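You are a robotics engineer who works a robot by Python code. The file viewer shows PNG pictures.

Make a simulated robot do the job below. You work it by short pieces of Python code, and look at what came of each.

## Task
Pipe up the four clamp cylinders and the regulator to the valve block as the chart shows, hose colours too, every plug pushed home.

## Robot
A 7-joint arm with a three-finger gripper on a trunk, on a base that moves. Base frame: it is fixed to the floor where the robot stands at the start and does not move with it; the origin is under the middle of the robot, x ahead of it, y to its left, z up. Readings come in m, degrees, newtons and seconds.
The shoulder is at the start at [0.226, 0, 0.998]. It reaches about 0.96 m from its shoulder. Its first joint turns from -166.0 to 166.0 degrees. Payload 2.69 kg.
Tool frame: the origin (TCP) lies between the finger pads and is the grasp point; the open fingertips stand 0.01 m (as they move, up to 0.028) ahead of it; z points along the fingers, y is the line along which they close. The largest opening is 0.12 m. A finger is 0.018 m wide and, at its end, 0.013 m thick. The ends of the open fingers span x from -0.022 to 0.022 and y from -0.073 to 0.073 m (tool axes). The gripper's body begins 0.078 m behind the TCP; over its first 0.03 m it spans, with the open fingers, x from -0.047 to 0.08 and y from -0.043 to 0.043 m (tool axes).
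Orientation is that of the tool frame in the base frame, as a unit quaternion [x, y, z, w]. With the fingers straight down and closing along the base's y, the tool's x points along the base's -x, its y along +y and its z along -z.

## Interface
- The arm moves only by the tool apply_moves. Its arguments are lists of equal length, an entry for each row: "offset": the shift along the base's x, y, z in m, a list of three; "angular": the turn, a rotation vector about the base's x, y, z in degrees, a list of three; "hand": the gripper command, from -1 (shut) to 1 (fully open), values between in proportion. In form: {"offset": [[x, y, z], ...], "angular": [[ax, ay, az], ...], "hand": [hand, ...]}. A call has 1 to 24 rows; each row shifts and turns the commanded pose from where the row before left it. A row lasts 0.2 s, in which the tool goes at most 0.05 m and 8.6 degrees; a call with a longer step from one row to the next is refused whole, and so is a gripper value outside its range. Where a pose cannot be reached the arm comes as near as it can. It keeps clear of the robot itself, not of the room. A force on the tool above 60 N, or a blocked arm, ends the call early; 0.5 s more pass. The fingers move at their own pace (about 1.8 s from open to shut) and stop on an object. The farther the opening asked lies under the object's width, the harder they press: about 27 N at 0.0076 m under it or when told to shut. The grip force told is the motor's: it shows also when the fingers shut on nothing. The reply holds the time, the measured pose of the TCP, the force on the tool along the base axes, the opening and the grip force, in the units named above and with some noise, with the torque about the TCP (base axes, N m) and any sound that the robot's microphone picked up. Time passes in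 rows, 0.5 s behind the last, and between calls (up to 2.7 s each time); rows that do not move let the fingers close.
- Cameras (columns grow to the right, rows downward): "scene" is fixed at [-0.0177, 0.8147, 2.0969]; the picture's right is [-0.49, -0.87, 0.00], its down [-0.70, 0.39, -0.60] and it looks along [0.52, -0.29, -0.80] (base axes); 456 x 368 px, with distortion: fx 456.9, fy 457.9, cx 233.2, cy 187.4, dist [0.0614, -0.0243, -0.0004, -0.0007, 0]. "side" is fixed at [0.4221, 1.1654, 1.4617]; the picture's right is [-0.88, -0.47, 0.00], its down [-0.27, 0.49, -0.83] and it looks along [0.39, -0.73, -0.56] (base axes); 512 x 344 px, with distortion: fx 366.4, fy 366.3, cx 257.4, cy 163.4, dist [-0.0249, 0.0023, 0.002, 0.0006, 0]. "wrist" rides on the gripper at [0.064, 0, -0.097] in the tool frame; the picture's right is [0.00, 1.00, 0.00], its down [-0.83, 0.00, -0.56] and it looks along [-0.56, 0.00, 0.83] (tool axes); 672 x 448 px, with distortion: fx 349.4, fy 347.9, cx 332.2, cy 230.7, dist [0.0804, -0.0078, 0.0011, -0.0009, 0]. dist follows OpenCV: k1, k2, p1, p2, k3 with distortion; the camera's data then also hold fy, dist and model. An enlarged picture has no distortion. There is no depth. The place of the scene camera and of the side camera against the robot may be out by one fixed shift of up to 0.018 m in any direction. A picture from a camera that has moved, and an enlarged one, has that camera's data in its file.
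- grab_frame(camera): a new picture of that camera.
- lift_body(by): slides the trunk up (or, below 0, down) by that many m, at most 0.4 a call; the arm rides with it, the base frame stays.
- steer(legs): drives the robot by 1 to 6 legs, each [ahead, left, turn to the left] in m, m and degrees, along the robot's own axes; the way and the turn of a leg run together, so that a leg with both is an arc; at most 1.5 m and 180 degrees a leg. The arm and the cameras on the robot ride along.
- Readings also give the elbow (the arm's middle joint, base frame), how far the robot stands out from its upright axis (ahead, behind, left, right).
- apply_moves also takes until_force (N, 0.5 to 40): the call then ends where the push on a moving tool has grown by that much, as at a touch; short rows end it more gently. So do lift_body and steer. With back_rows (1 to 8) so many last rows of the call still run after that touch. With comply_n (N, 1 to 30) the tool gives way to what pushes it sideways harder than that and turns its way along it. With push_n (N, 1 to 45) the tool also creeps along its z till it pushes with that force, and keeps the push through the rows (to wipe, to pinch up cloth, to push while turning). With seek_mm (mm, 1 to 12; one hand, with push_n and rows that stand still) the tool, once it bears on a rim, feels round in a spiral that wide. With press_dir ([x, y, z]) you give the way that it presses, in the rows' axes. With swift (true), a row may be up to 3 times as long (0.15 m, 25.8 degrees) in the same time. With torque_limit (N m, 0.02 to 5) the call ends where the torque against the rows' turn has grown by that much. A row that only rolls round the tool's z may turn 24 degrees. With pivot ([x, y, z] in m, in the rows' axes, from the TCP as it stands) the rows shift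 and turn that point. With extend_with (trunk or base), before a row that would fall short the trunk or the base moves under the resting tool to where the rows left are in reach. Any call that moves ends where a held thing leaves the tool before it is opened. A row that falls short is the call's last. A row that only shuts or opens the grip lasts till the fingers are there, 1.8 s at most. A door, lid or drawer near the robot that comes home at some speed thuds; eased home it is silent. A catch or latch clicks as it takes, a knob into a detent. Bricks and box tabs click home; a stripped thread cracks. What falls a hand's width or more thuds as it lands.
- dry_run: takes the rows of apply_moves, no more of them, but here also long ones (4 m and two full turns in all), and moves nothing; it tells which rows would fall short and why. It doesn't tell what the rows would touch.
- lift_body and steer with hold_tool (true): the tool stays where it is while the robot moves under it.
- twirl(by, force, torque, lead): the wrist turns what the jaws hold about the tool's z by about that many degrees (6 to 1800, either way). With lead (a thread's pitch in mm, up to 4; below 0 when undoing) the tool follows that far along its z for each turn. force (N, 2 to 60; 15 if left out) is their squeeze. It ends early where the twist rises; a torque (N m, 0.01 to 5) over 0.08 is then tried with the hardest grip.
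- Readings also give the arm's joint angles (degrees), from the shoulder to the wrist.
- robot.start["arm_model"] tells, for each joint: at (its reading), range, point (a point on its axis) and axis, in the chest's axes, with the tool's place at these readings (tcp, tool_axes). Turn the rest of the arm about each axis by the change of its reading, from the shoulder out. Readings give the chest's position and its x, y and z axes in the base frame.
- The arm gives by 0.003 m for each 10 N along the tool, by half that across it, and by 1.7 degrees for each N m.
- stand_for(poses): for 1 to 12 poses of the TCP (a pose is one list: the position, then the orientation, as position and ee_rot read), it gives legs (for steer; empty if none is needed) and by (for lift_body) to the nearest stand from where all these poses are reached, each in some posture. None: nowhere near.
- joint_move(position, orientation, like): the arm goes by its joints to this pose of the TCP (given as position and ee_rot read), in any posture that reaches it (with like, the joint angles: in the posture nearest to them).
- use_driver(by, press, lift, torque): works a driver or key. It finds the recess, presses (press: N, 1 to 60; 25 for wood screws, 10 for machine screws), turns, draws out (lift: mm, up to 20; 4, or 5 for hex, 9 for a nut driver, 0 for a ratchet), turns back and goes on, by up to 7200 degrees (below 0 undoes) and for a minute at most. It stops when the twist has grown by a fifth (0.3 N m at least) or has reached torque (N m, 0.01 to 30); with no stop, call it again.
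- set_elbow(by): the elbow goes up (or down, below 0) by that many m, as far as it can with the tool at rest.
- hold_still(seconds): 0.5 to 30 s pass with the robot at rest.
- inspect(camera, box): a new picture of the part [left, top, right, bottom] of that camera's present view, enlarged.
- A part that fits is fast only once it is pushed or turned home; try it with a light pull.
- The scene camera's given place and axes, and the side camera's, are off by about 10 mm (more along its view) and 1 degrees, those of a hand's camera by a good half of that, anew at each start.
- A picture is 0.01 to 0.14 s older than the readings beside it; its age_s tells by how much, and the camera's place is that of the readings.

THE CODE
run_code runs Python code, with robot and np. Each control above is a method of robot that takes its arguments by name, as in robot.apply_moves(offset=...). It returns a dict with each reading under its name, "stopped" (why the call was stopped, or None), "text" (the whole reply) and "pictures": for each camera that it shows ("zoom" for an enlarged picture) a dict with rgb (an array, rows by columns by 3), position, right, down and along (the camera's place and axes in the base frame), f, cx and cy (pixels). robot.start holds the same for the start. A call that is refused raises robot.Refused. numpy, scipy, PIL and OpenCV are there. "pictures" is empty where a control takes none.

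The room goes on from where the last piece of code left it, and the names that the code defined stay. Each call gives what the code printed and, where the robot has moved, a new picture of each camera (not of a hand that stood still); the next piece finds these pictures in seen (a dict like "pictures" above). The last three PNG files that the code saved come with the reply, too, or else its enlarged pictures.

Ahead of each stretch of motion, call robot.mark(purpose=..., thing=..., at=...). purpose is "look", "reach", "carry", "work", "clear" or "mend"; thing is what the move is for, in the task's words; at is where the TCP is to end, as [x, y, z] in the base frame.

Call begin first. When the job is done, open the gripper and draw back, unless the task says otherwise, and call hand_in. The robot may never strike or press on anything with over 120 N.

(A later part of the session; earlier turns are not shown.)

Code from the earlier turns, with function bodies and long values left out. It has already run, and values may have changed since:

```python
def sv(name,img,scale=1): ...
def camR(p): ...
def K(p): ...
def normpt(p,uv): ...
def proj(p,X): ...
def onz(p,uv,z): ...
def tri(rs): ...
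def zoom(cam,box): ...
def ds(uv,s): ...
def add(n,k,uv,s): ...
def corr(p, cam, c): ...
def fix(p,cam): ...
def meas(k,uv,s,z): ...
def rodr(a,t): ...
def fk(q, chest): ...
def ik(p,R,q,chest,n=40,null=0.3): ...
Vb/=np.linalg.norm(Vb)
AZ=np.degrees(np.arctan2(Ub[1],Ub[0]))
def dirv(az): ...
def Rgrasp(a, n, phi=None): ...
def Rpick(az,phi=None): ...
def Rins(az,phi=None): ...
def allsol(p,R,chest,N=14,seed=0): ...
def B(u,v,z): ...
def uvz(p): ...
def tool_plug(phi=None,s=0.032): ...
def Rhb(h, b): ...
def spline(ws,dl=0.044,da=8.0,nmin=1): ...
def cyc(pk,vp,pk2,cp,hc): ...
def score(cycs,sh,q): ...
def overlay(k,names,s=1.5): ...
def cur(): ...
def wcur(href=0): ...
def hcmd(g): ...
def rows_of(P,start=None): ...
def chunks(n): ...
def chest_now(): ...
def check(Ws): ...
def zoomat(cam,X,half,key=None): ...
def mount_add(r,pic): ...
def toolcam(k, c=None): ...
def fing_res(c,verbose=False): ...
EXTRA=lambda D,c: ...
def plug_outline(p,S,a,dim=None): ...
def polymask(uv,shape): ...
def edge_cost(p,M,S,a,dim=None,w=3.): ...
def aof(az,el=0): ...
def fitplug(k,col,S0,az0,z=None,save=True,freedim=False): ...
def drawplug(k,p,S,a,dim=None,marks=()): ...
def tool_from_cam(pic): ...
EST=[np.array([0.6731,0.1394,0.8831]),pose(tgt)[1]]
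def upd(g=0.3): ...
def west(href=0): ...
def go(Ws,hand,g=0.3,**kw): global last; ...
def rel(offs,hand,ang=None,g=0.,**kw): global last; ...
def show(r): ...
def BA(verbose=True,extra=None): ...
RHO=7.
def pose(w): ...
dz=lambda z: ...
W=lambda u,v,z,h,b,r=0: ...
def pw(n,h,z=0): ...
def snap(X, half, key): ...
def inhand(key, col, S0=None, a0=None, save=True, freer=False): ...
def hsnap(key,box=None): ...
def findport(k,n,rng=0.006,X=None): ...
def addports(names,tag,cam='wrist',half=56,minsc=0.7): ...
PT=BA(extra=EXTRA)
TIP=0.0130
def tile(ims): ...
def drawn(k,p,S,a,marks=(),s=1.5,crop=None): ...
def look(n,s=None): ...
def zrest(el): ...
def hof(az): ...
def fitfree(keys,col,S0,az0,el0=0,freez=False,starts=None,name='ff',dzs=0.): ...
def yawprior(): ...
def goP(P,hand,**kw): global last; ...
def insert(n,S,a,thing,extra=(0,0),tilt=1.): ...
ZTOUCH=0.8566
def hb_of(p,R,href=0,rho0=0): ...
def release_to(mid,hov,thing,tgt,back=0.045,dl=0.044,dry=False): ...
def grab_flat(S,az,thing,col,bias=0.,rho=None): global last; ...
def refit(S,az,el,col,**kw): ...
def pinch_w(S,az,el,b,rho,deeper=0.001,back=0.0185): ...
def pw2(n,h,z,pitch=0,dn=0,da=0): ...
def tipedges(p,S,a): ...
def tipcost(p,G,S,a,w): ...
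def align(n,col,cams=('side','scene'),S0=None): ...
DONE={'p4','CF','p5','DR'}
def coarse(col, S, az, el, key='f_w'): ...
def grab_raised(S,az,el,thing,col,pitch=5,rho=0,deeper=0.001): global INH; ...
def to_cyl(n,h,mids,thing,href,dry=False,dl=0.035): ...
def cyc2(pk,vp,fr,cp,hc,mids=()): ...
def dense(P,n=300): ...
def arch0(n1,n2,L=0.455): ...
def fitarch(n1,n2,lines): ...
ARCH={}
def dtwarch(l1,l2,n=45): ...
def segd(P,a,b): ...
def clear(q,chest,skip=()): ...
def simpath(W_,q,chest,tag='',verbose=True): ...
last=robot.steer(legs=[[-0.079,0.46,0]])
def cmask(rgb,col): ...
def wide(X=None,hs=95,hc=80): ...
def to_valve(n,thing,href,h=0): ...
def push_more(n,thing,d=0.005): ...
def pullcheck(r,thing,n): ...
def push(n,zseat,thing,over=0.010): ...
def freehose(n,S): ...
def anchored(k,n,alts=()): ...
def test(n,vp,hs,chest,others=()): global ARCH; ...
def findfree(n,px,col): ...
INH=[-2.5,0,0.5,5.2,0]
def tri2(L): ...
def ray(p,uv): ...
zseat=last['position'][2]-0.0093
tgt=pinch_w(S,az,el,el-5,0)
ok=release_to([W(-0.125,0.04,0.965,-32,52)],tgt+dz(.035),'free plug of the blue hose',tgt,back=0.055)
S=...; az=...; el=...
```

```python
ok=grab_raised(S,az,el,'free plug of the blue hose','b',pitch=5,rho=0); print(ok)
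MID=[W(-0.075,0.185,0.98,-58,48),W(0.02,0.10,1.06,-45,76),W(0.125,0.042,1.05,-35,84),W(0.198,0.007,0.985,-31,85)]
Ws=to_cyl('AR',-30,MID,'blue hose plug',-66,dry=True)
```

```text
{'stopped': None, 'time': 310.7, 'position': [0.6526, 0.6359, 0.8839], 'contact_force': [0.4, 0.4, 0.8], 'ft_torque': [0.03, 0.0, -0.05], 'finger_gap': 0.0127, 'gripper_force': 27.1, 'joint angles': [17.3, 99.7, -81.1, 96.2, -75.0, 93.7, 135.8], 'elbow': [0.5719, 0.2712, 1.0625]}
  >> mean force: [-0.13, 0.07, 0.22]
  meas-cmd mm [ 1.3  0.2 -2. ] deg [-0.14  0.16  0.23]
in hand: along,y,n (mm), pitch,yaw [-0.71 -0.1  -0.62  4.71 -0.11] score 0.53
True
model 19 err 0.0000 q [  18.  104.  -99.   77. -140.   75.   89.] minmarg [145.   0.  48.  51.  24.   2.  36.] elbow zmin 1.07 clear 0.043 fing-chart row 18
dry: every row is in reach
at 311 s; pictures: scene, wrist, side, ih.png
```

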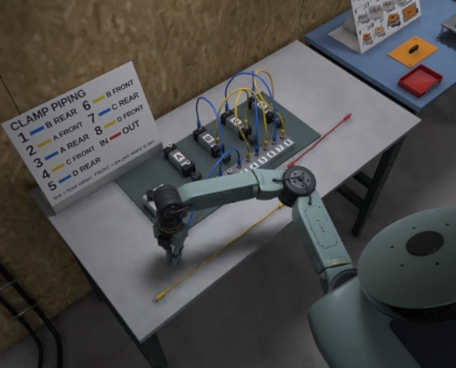

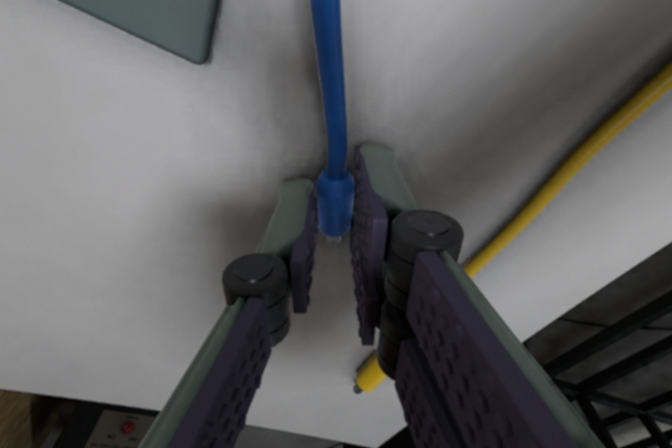

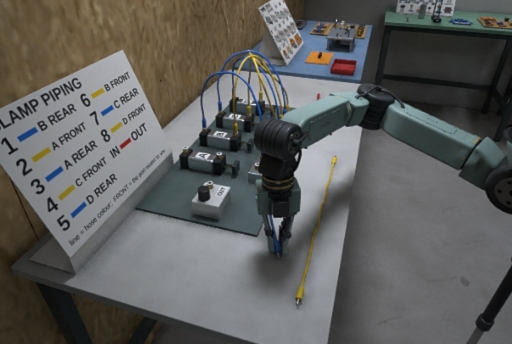

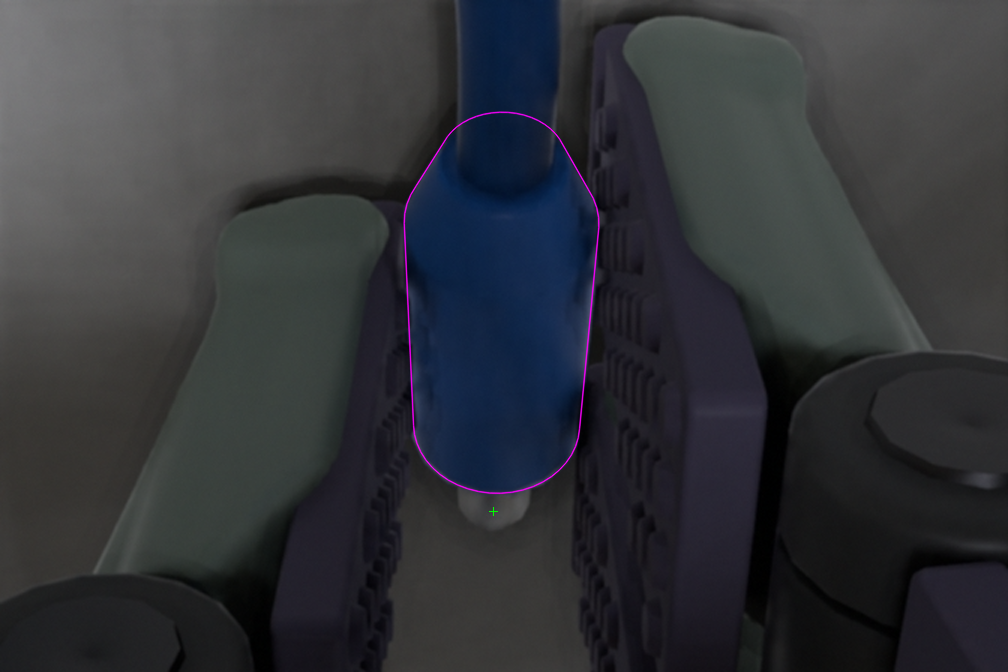

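```python
for M,h in (([W(-0.07,0.18,0.965,-50,48),W(0.02,0.095,1.04,-36,76),W(0.125,0.04,1.04,-30,84),W(0.198,0.007,0.985,-28,85)],-28),
            ([W(-0.07,0.18,0.96,-45,45),W(0.02,0.09,1.035,-28,74),W(0.125,0.038,1.035,-24,84),W(0.198,0.006,0.98,-24,85)],-24),
            ([W(-0.06,0.19,0.96,-45,45),W(0.04,0.10,1.025,-28,74),W(0.14,0.04,1.03,-24,84),W(0.2,0.006,0.98,-24,85)],-24)):
    Ws=to_cyl('AR',h,M,'blue hose plug',-66,dry=True)
```

```text
model 19 err 0.0000 q [  20.  104.  -98.   78. -141.   73.   87.] minmarg [141.   3.  49.  47.  23.   7.  36.] elbow zmin 1.07 clear 0.043 fing-chart row 18
dry: every row is in reach
model 19 err 0.0000 q [  22.  103.  -96.   81. -142.   70.   85.] minmarg [136.   6.  51.  43.  22.  10.  36.] elbow zmin 1.07 clear 0.044 fing-chart row 18
dry: every row is in reach
model 19 err 0.0000 q [  22.  103.  -96.   81. -142.   70.   85.] minmarg [138.   6.  51.  46.  22.  10.  36.] elbow zmin 1.07 clear 0.044 fing-chart row 18
dry: every row is in reach
at 311 s; pictures: scene, wrist, side
```

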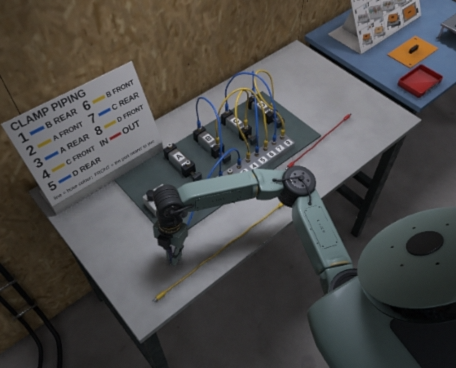

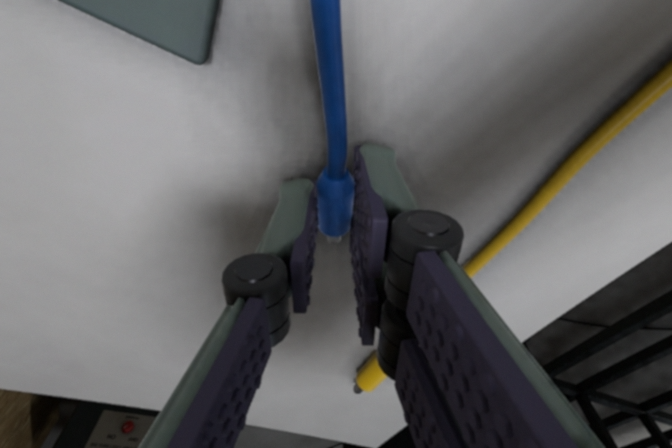

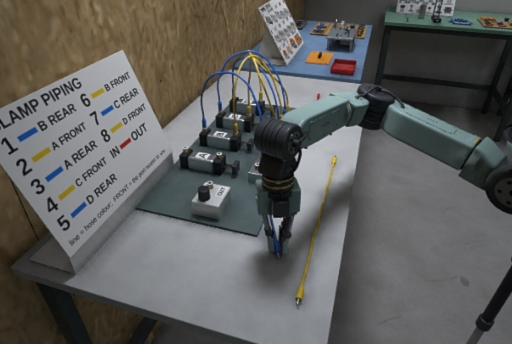

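```python
MID=[W(-0.07,0.18,0.962,-46,45),W(0.025,0.092,1.04,-29,74),W(0.13,0.04,1.04,-26,84),W(0.198,0.006,0.982,-26,85)]
ARCH['AR']=dense(arch0('p3','AR'),120)
q=simpath(to_cyl('AR',-26,MID,'blue hose plug',-66,dry=True),np.array(last['joint angles']),chest_now(),verbose=False)
print(clear(q,chest_now(),skip=('chart',)))
arA=ARCH.pop('AR')
ok=to_cyl('AR',-26,MID,'blue hose plug',-66)
if ok:
    wide(B(.08,-.08,1.0)); Sg,ag=align('AR','b',S0=INH)
```

```text
model 19 err 0.0000 q [  21.  103.  -96.   80. -142.   72.   86.] minmarg [138.   5.  51.  45.  22.   9.  36.] elbow zmin 1.07 clear -0.013 fing-AR row 18
dry: every row is in reach
(np.float64(-0.012943941596633316), 'fing-AR')
model 19 err 0.0000 q [  21.  103.  -96.   80. -142.   72.   86.] minmarg [138.   5.  51.  45.  22.   9.  36.] elbow zmin 1.07 clear 0.043 fing-chart row 18
dry: every row is in reach
{'stopped': None, 'time': 315.0, 'position': [0.9967, 0.4764, 0.9633], 'contact_force': [0.0, 0.8, 0.3], 'ft_torque': [0.0, -0.01, -0.01], 'finger_gap': 0.0127, 'gripper_force': 26.8, 'joint angles': [21.4, 100.8, -93.6, 79.5, -143.9, 73.6, 84.2], 'elbow': [0.5628, 0.2456, 1.0621]}
  meas-cmd mm [ 0.7  1.8 -1. ] deg [-0.02  0.07 -0.19]
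  anchor al_wrist AR shift mm [-1.7  0.7 -1.1] sc 0.59
  no anchor in al_side
  no anchor in al_scene
in hand along,y,n mm / pitch,yaw [-2.56  0.   -1.93  7.52 -0.28] scores [0.34, 0.15, 0.04]
tip - hole: n -3.7 y -0.7 z 12.6 mm; lean n 2.5 y 0.3 deg
at 315 s; pictures: scene, wrist, side, ar_s.png, ar_c.png, al.png
```

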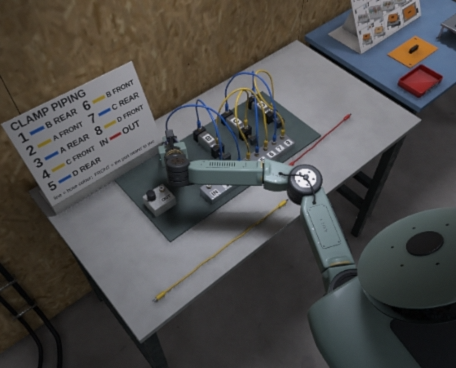

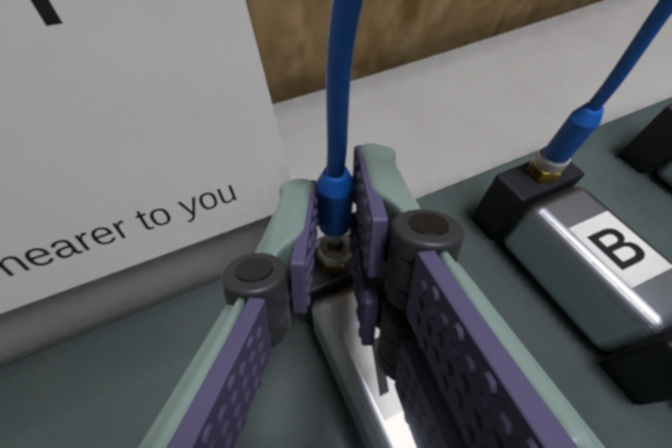

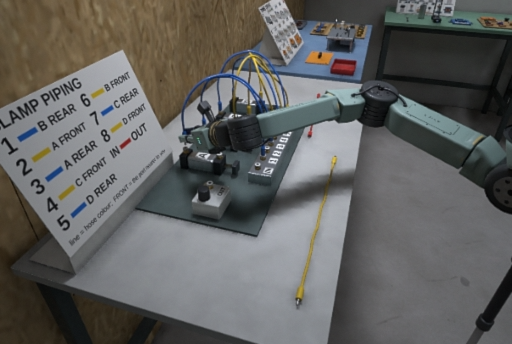

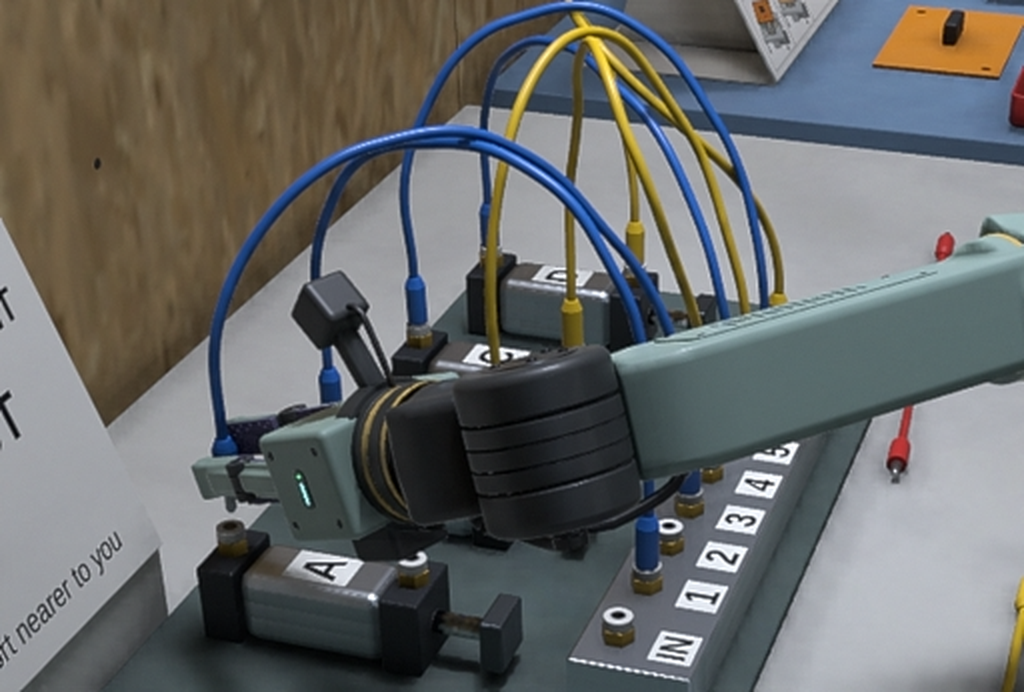

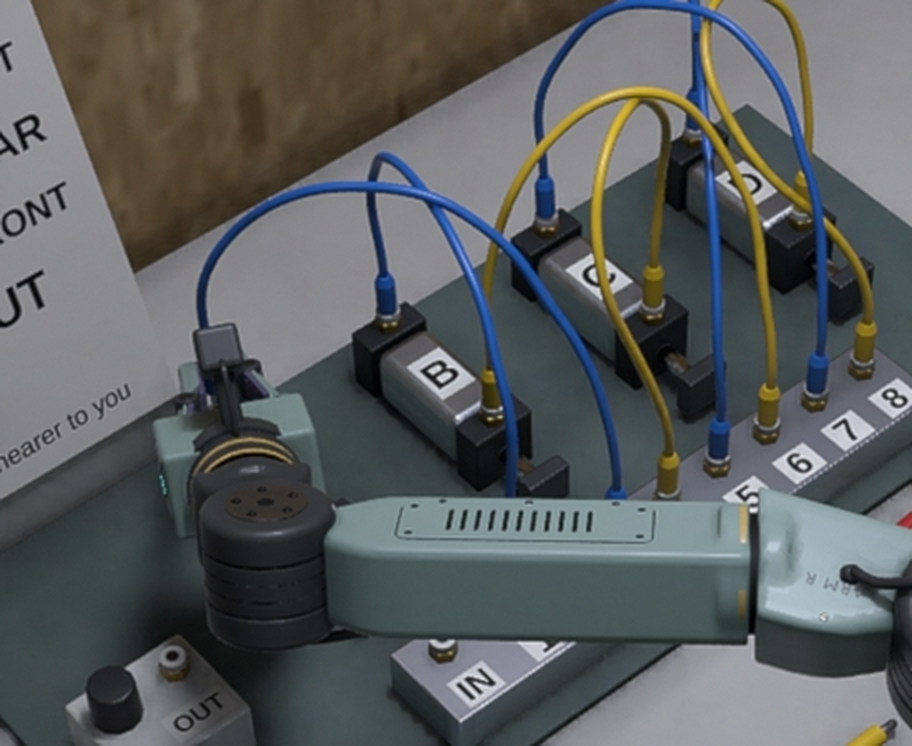

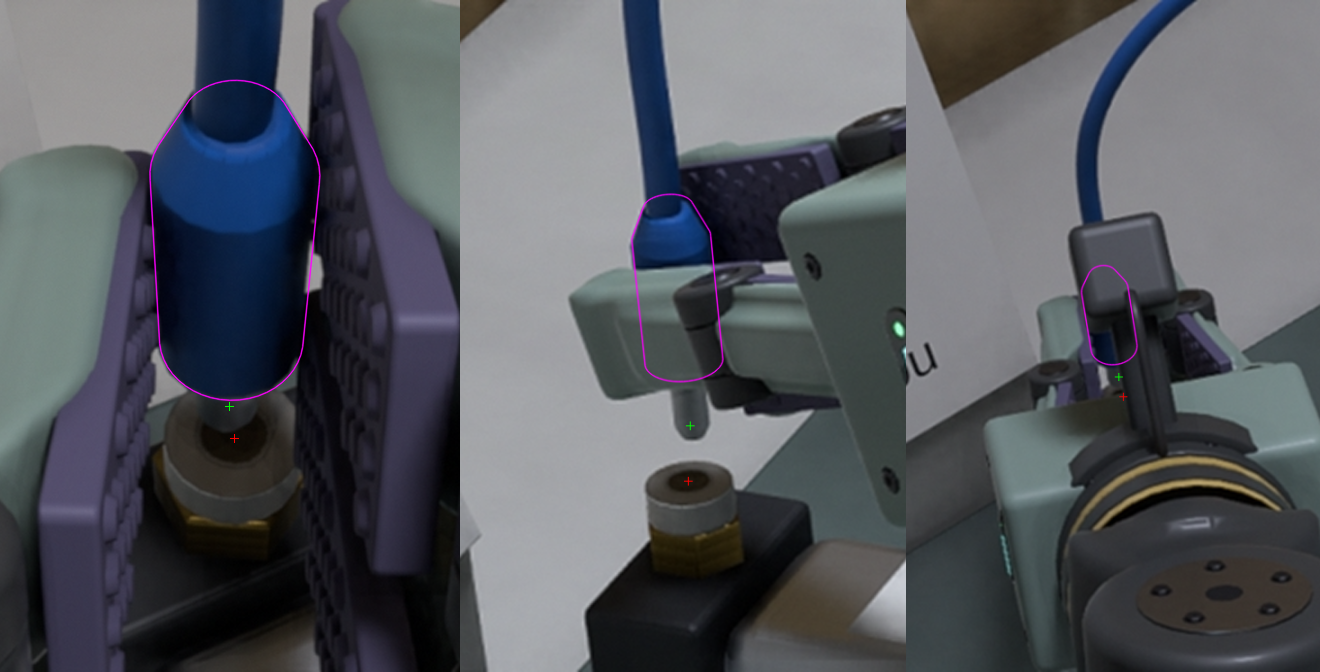

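```python
ok=insert('AR',Sg,ag,'blue hose plug',extra=(-0.4,0.),tilt=0.5); print(ok)
```

```text
{'stopped': None, 'time': 317.0, 'position': [0.9999, 0.4733, 0.9442], 'contact_force': [0.4, 0.1, 4.1], 'ft_torque': [-0.01, -0.14, -0.01], 'finger_gap': 0.0127, 'gripper_force': 27.0, 'joint angles': [21.3, 99.3, -94.4, 78.8, -144.9, 72.6, 84.9], 'elbow': [0.5662, 0.2503, 1.052]}
  to go mm 5.3
{'stopped': None, 'time': 319.2, 'position': [0.9978, 0.4733, 0.9398], 'contact_force': [0.7, -2.1, 18.8], 'ft_torque': [-0.13, -0.42, 0.02], 'finger_gap': 0.0134, 'gripper_force': 26.5, 'joint angles': [21.5, 98.6, -94.9, 79.5, -146.7, 72.2, 85.9], 'elbow': [0.5671, 0.2463, 1.045]}
  >> heard: snap
  meas-cmd mm [-2.1  0.  10.9]
  to go mm 0.9 SNAP
{'stopped': None, 'time': 320.3, 'position': [1.0004, 0.4736, 0.9406], 'contact_force': [-2.6, -0.7, -4.2], 'ft_torque': [0.07, 0.03, -0.03], 'finger_gap': 0.0134, 'gripper_force': 26.6, 'joint angles': [21.4, 99.0, -94.1, 78.8, -144.3, 72.4, 84.2], 'elbow': [0.5673, 0.247, 1.0493]}
  >> mean force: [-3.18, 0.34, -2.71]
  meas-cmd mm [ 0.5  0.3 -2.7]
True
at 320 s; pictures: scene, wrist, side, look.png
```

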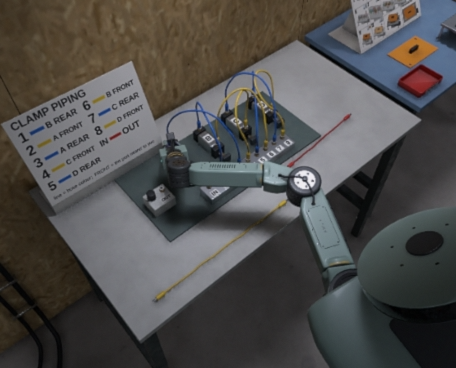

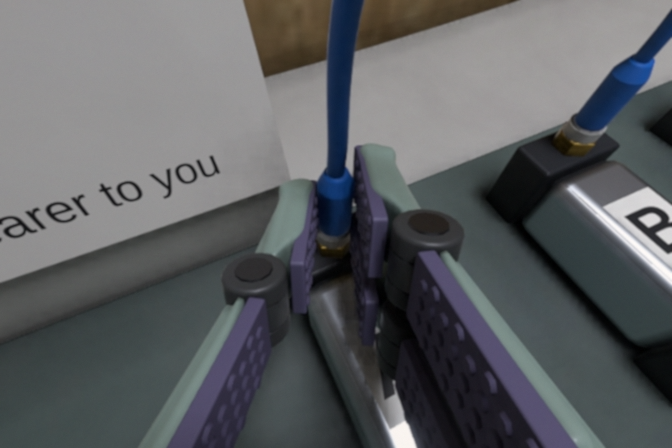

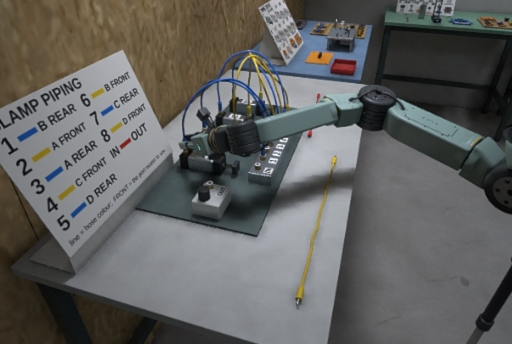

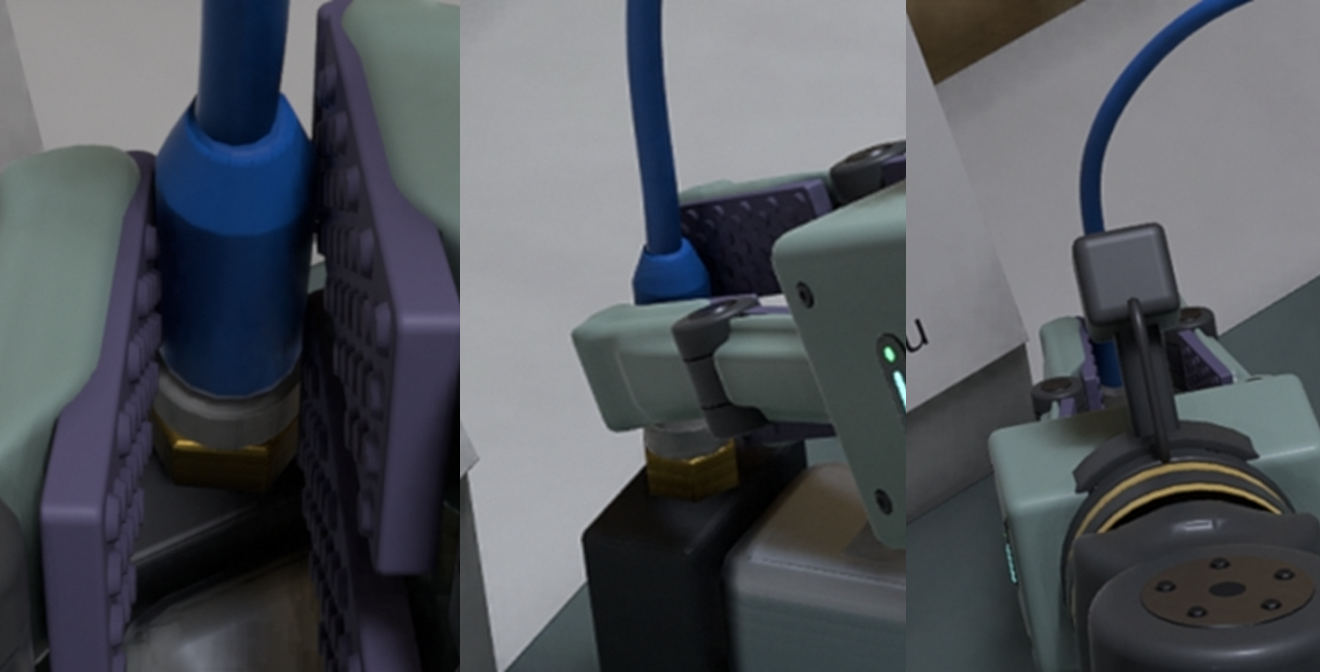

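```python
DONE.add('AR'); ARCH['AR']=arA
S=PT['y1i']+TIP*Vb
zoomat('scene',S,26,'f_c2'); zoomat('side',S,22,'f_s2')
S1,az1=fitplug('f_c2','y',S,AZ-90,save=True); S2,az2=fitplug('f_s2','y',S,AZ-90,save=True)
S,az=S1,az1
tgt=np.r_[S[:2],ZTOUCH,hof(az),0,RHO]; hov=tgt+dz(0.035); print(tgt)
mids=[W(0.09,0.055,.975,-22,78),W(-0.08,0.045,.985,8,46,1),W(-0.19,-0.06,.945,62,13,5)]
release_to(mids,hov,'yellow hose plug',tgt,back=0.055,dry=True)
```

```text
fit f_c2 [0.6551 0.2266 0.8552] uv [-0.1902 -0.1689  0.8552] h 90.7 score 0.63 []
fit f_s2 [0.6549 0.228  0.8552] uv [-0.1902 -0.1675  0.8552] h 90.5 score 0.60 []
[ 0.65507682  0.22662163  0.8566     90.69067173  0.          7.        ]
model 22 err 0.0000 q [ 69. 109. -77. 122. -85.  98. -47.] minmarg [95. 12. 53. 25. 22. 12. 82.] elbow zmin 1.07 clear 0.036 fing-AR row 0
dry: every row is in reach
at 320 s; pictures: scene, wrist, side, f_c2.png, f_s2.png
```

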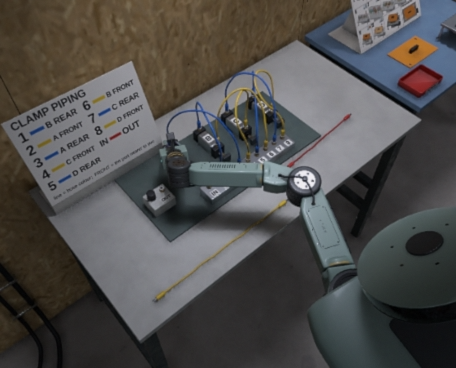

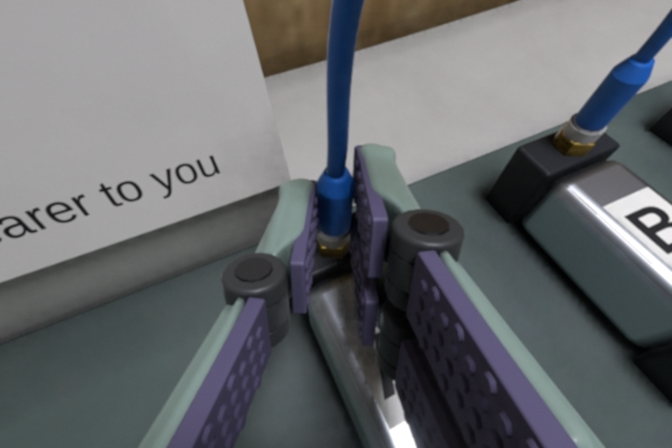

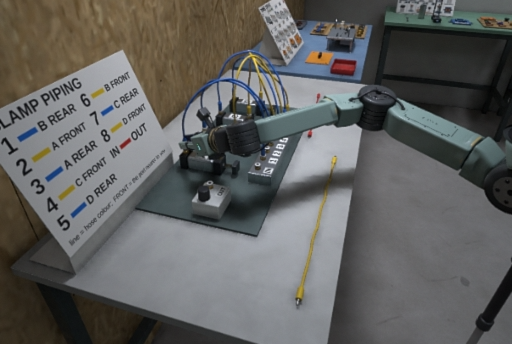

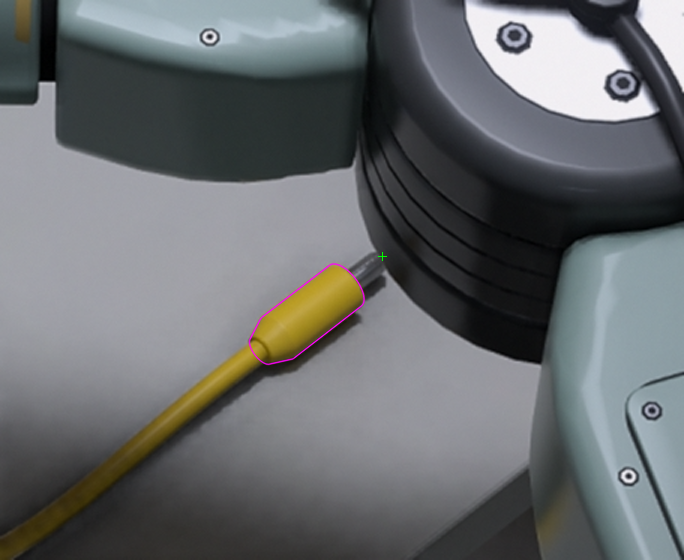

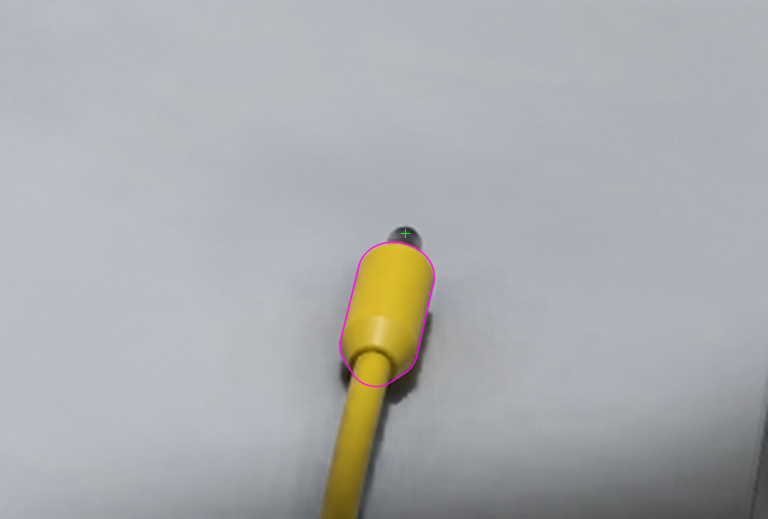

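```python
ok=release_to(mids,hov,'yellow hose plug',tgt,back=0.055)
if ok:
    snap(tgt[:3],110,'f_w'); S,az=fitplug('f_w','y',S,az)
```

```text
model 22 err 0.0000 q [ 69. 109. -77. 122. -85.  98. -47.] minmarg [95. 12. 53. 25. 22. 12. 82.] elbow zmin 1.07 clear 0.036 fing-AR row 0
dry: every row is in reach
{'stopped': None, 'time': 321.4, 'position': [0.9878, 0.475, 0.941], 'contact_force': [-0.7, 0.6, 0.2], 'ft_torque': [0.0, 0.0, -0.02], 'finger_gap': 0.0231, 'gripper_force': 0.0, 'joint angles': [22.2, 99.2, -93.9, 81.6, -144.5, 74.0, 85.3], 'elbow': [0.5644, 0.2401, 1.0518]}
  meas-cmd mm [-0.5 -1.4 -1.3]
{'stopped': None, 'time': 326.2, 'position': [0.6432, 0.2449, 0.9153], 'contact_force': [1.1, 0.8, -0.6], 'ft_torque': [0.03, 0.0, 0.0], 'finger_gap': 0.0231, 'gripper_force': 0.0, 'joint angles': [69.2, 105.7, -75.2, 123.0, -87.2, 101.6, -46.4], 'elbow': [0.3756, 0.0362, 1.103]}
  meas-cmd mm [-4.4 -2.4 -2.3] deg [ 0.03  0.06 -0.21]
fit f_w [0.6544 0.2248 0.8552] uv [-0.1912 -0.1706  0.8552] h 90.7 score 0.38 []
at 326 s; pictures: scene, wrist, side, f_w.png
```

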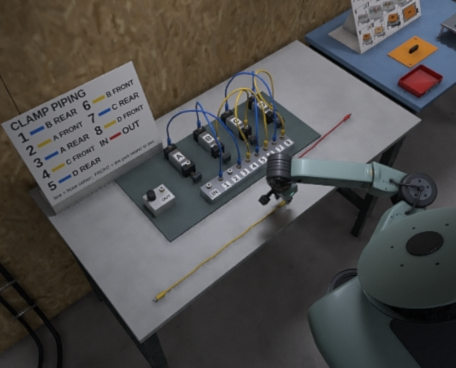

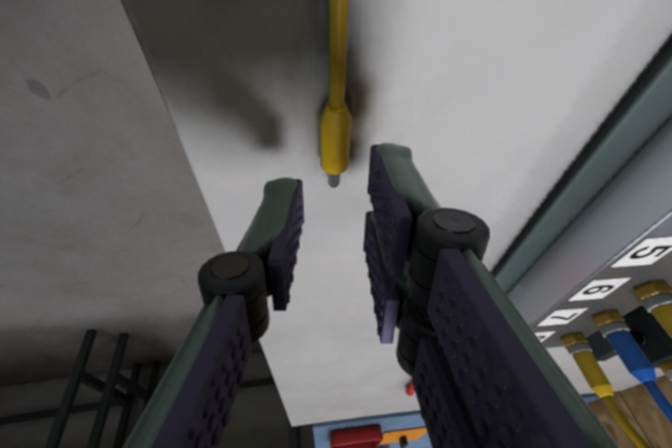

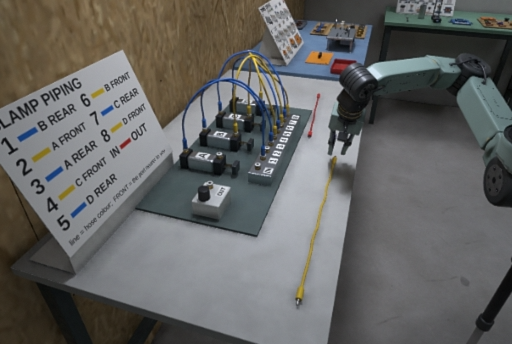

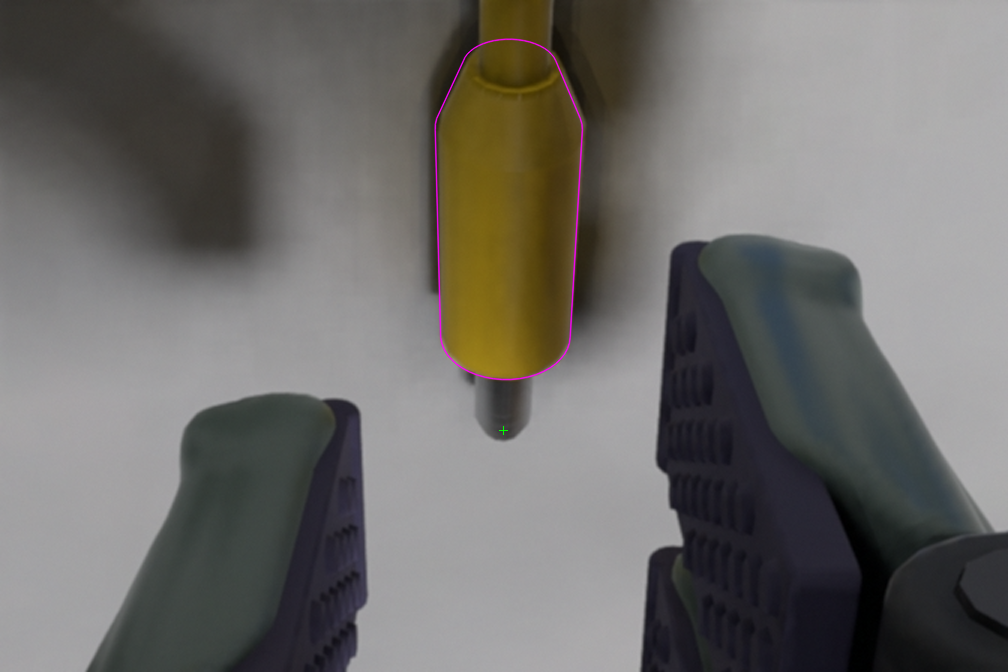

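```python
def resync(n=8,apply=True):
    P=[]
    for i in range(n):
        p=robot.grab_frame(camera='wrist')['pictures']['wrist']; P.append(np.array(p['position'])-EST[1]@np.array([0.064,0,-0.097]))
    P=np.array(P); e=P.mean(0)-EST[0]; print('resync mm',(e*1e3).round(1),'sd',(P.std(0)*1e3).round(1), 'last',((np.array(last['position'])-EST[0])*1e3).round(1))
    if apply: EST[0]=EST[0]+e
    return e
e=resync(8,False)
```

```text
resync mm [ 0.3 -0.2 -0.8] sd [0. 0. 0.] last [0. 0. 0.]
at 326 s; pictures: none, as the robot has not moved
```

```python
if grab_flat(S,az,'yellow hose plug','y'):
    if to_valve('p2','yellow hose plug',90):
        Sg,ag=align('p2','y')
```

```text
{'stopped': None, 'time': 327.0, 'position': [0.6505, 0.246, 0.8861], 'contact_force': [0.1, -0.2, 0.1], 'ft_torque': [0.0, 0.03, 0.02], 'finger_gap': 0.0231, 'gripper_force': 0.0, 'joint angles': [68.5, 104.0, -79.1, 123.6, -90.7, 99.4, -46.0], 'elbow': [0.3814, 0.0323, 1.0894]}
  meas-cmd mm [ 3.4  1.3 -0.5] deg [ 0.17 -0.01  0.35]
{'stopped': None, 'time': 331.0, 'position': [0.6516, 0.2454, 0.881], 'contact_force': [0.1, -1.0, 0.3], 'ft_torque': [-0.02, 0.0, 0.0], 'finger_gap': 0.0131, 'gripper_force': 26.7, 'joint angles': [68.3, 103.7, -79.7, 123.7, -91.3, 99.0, -45.8], 'elbow': [0.3826, 0.037, 1.0876]}
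  >> mean force: [0.05, -0.06, 0.01] | a touch in row 9; it went on from row 10
  touch height vs expected mm -1.6
in hand: along,y,n (mm), pitch,yaw [-1.03  0.07  0.4  -0.68 -0.82] score 0.41
model 19 err 0.0000 q [  72.   81.  -80.  131. -147.   56.   58.] minmarg [ 82.  16.  67.  13.  17.  17. 114.] elbow zmin 0.94 clear 0.013 fing-AR row 18
dry: every row is in reach
{'stopped': None, 'time': 335.3, 'position': [0.804, 0.3376, 0.9497], 'contact_force': [-0.5, 0.5, 0.2], 'ft_torque': [-0.03, -0.04, -0.01], 'finger_gap': 0.0131, 'gripper_force': 26.6, 'joint angles': [71.5, 81.0, -80.4, 130.1, -146.6, 56.0, 58.5], 'elbow': [0.3667, 0.0207, 0.9481]}
  meas-cmd mm [2.5 3.3 0.3] deg [0.05 0.14 0.36]
  anchor al_wrist p2 shift mm [0.8 1.  0.6] sc 0.97
  no anchor in al_side
  anchor al_scene IN shift mm [0.3 0.  0.2] sc 1.74
in hand along,y,n mm / pitch,yaw [-0.8  -0.01  0.88  0.03 -0.44] scores [0.44, 0.12, 0.16]
tip - hole: n 2.8 y -1.6 z 13.5 mm; lean n -0.0 y 0.4 deg
at 336 s; pictures: scene, wrist, side, ih.png, al.png
```

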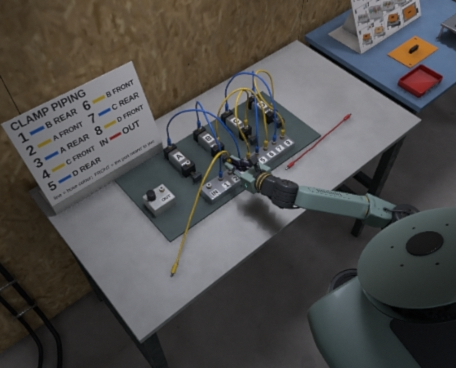

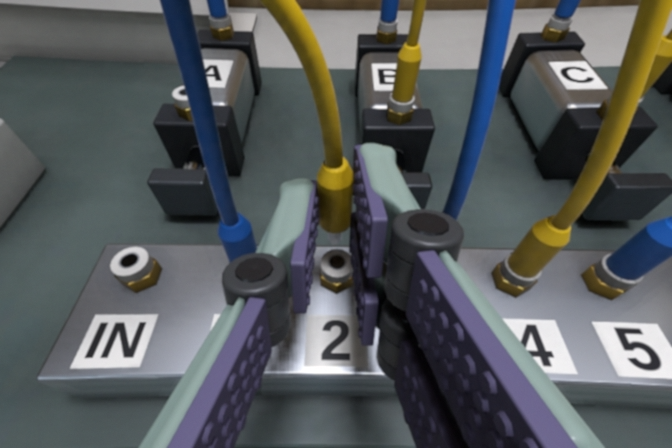

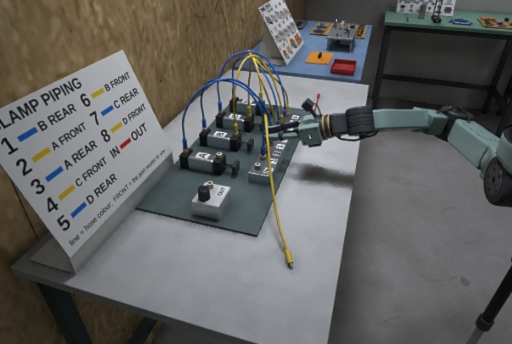

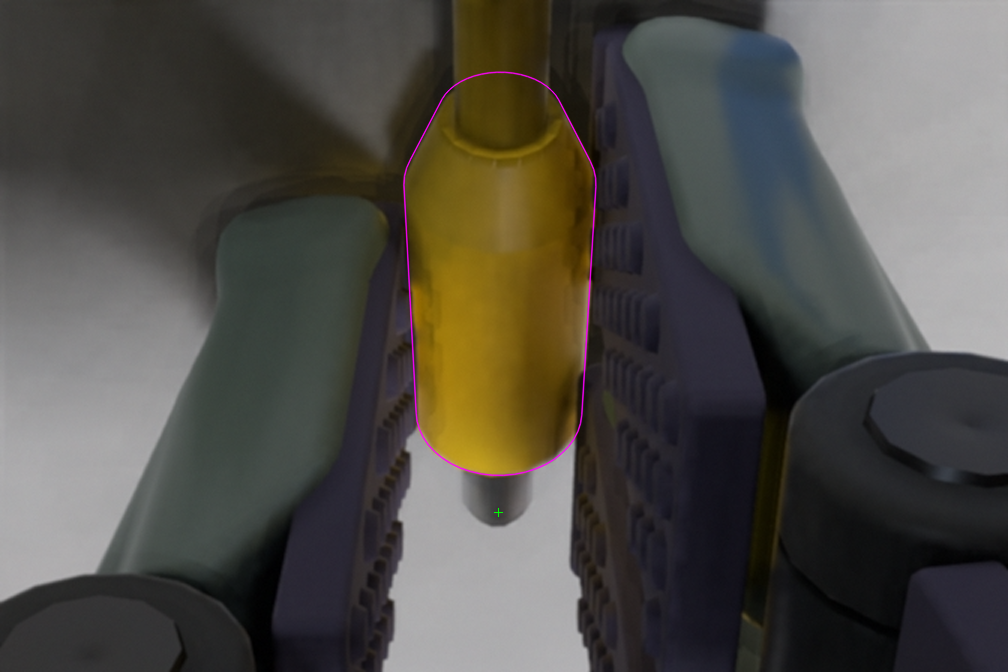

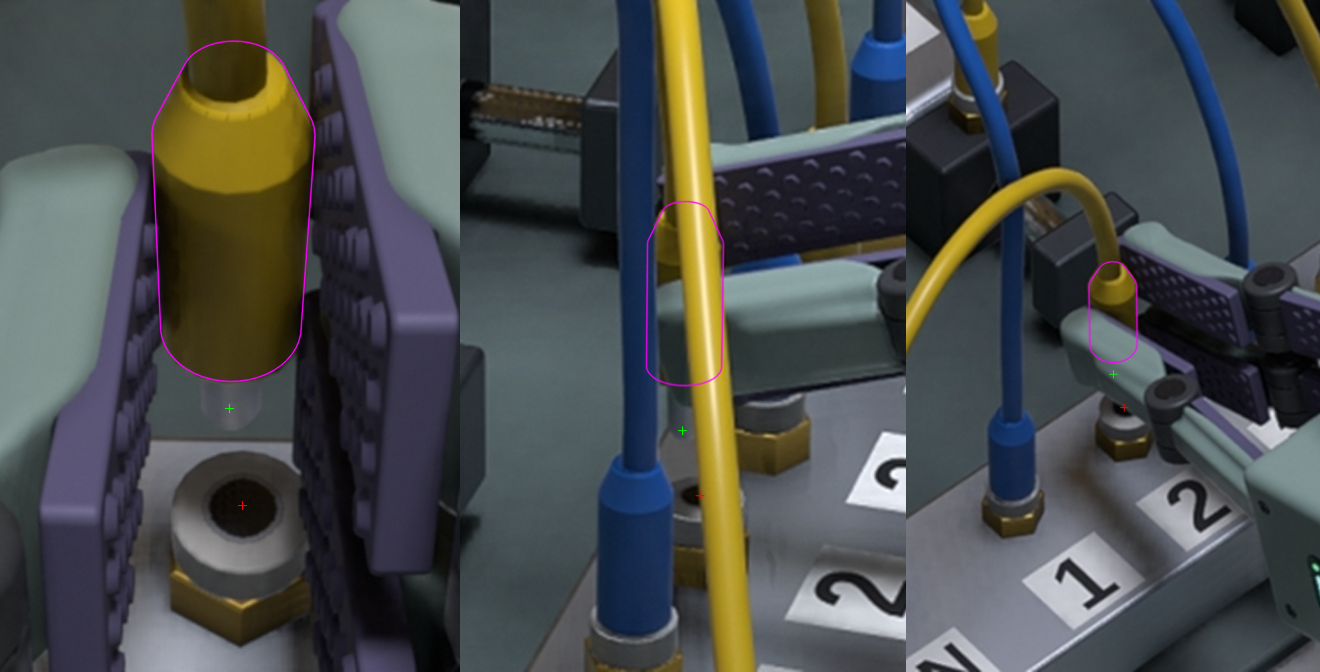

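```python
ok=insert('p2',Sg,ag,'yellow hose plug',extra=(0.,-0.2),tilt=0.); print(ok)
```

```text
{'stopped': None, 'time': 337.9, 'position': [0.8029, 0.3341, 0.9302], 'contact_force': [0.8, -0.4, 4.7], 'ft_torque': [0.0, -0.15, 0.0], 'finger_gap': 0.0131, 'gripper_force': 27.0, 'joint angles': [72.6, 78.1, -82.8, 130.6, -150.0, 54.9, 57.9], 'elbow': [0.361, 0.0213, 0.9263]}
  to go mm 7.2
{'stopped': None, 'time': 339.9, 'position': [0.8018, 0.3335, 0.9228], 'contact_force': [2.4, 0.7, 21.3], 'ft_torque': [0.07, -0.45, 0.0], 'finger_gap': 0.0131, 'gripper_force': 27.0, 'joint angles': [73.2, 76.8, -84.2, 130.9, -152.9, 53.8, 58.2], 'elbow': [0.3565, 0.0187, 0.9159]}
  >> heard: snap
  meas-cmd mm [2.  0.1 9.8]
  to go mm -0.2 SNAP
{'stopped': None, 'time': 341.2, 'position': [0.8022, 0.3338, 0.9238], 'contact_force': [-3.4, 0.7, -3.6], 'ft_torque': [-0.03, 0.16, 0.05], 'finger_gap': 0.0131, 'gripper_force': 27.5, 'joint angles': [72.7, 78.4, -83.0, 130.4, -149.1, 55.0, 57.7], 'elbow': [0.3596, 0.0189, 0.9271]}
  >> mean force: [-3.88, 0.49, -4.2]
  meas-cmd mm [ 2.4  0.4 -3.8]
True
at 341 s; pictures: scene, wrist, side, look.png
```

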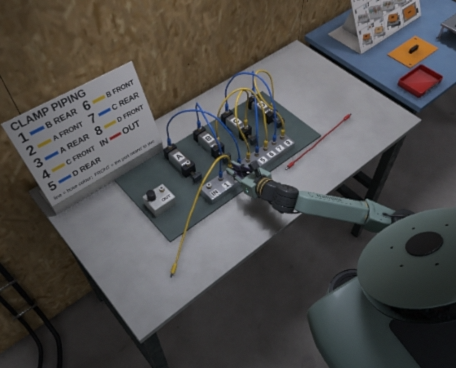

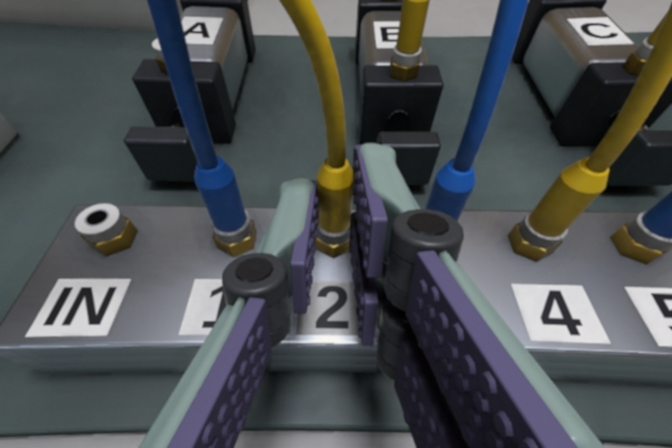

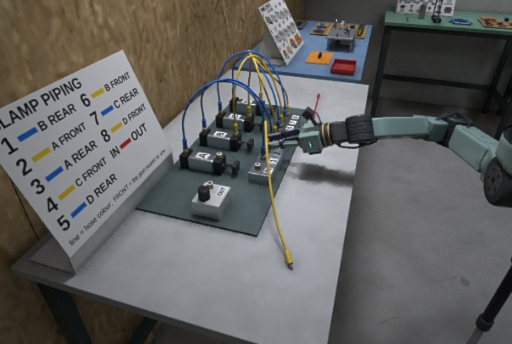

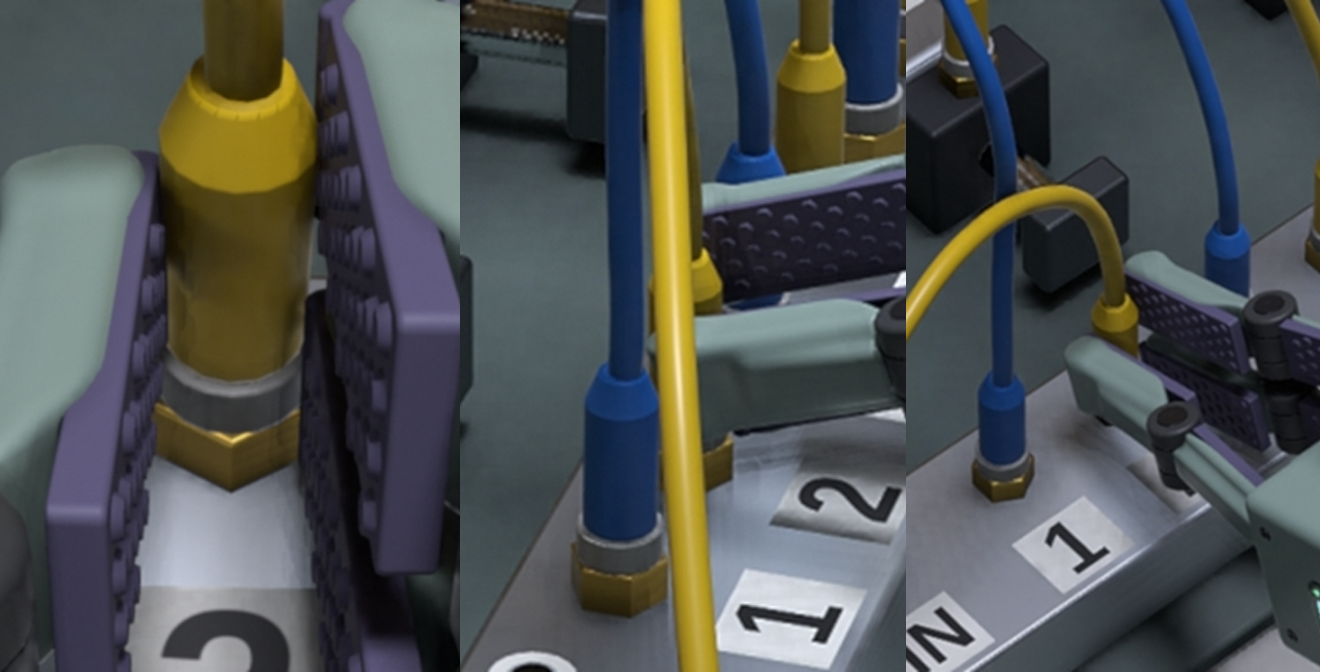

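```python
DONE.add('p2')
S,az,el=findfree('p2',(172,275),'y'); print(uvz(S),az-AZ,el,hof(az))
ARCH['free']=freehose('p2',S)
tgt=pinch_w(S,az,el,el-5,0); print(tgt)
release_to([W(-0.135,0.08,0.965,-30,50)],tgt+dz(.035),'free plug of the yellow hose',tgt,back=0.055,dry=True)
```

```text
coarse -0.55 -6 -3 10
plug [0.607  0.6615 0.8551] uvz [-0.1558  0.2672  0.8551] h -58.8 el 18.4 above rest 0.0 mm shifts [-1.2  0.3] scores [0.53, 0.41]
[-0.1558  0.2672  0.8551] 121.2182133085514 18.4319261794009 -58.7817866914486
[  0.60638102   0.66218703   0.8555175  -58.78178669  13.43192618
   0.        ]
model 15 err 0.0000 q [ 16. 106. -80.  98. -68.  93. 133.] minmarg [84.  9. 66.  1. 17. 11. 39.] elbow zmin 0.92 clear 0.038 fing-free row 7
dry: every row is in reach
at 341 s; pictures: scene, wrist, side, ff.png
```

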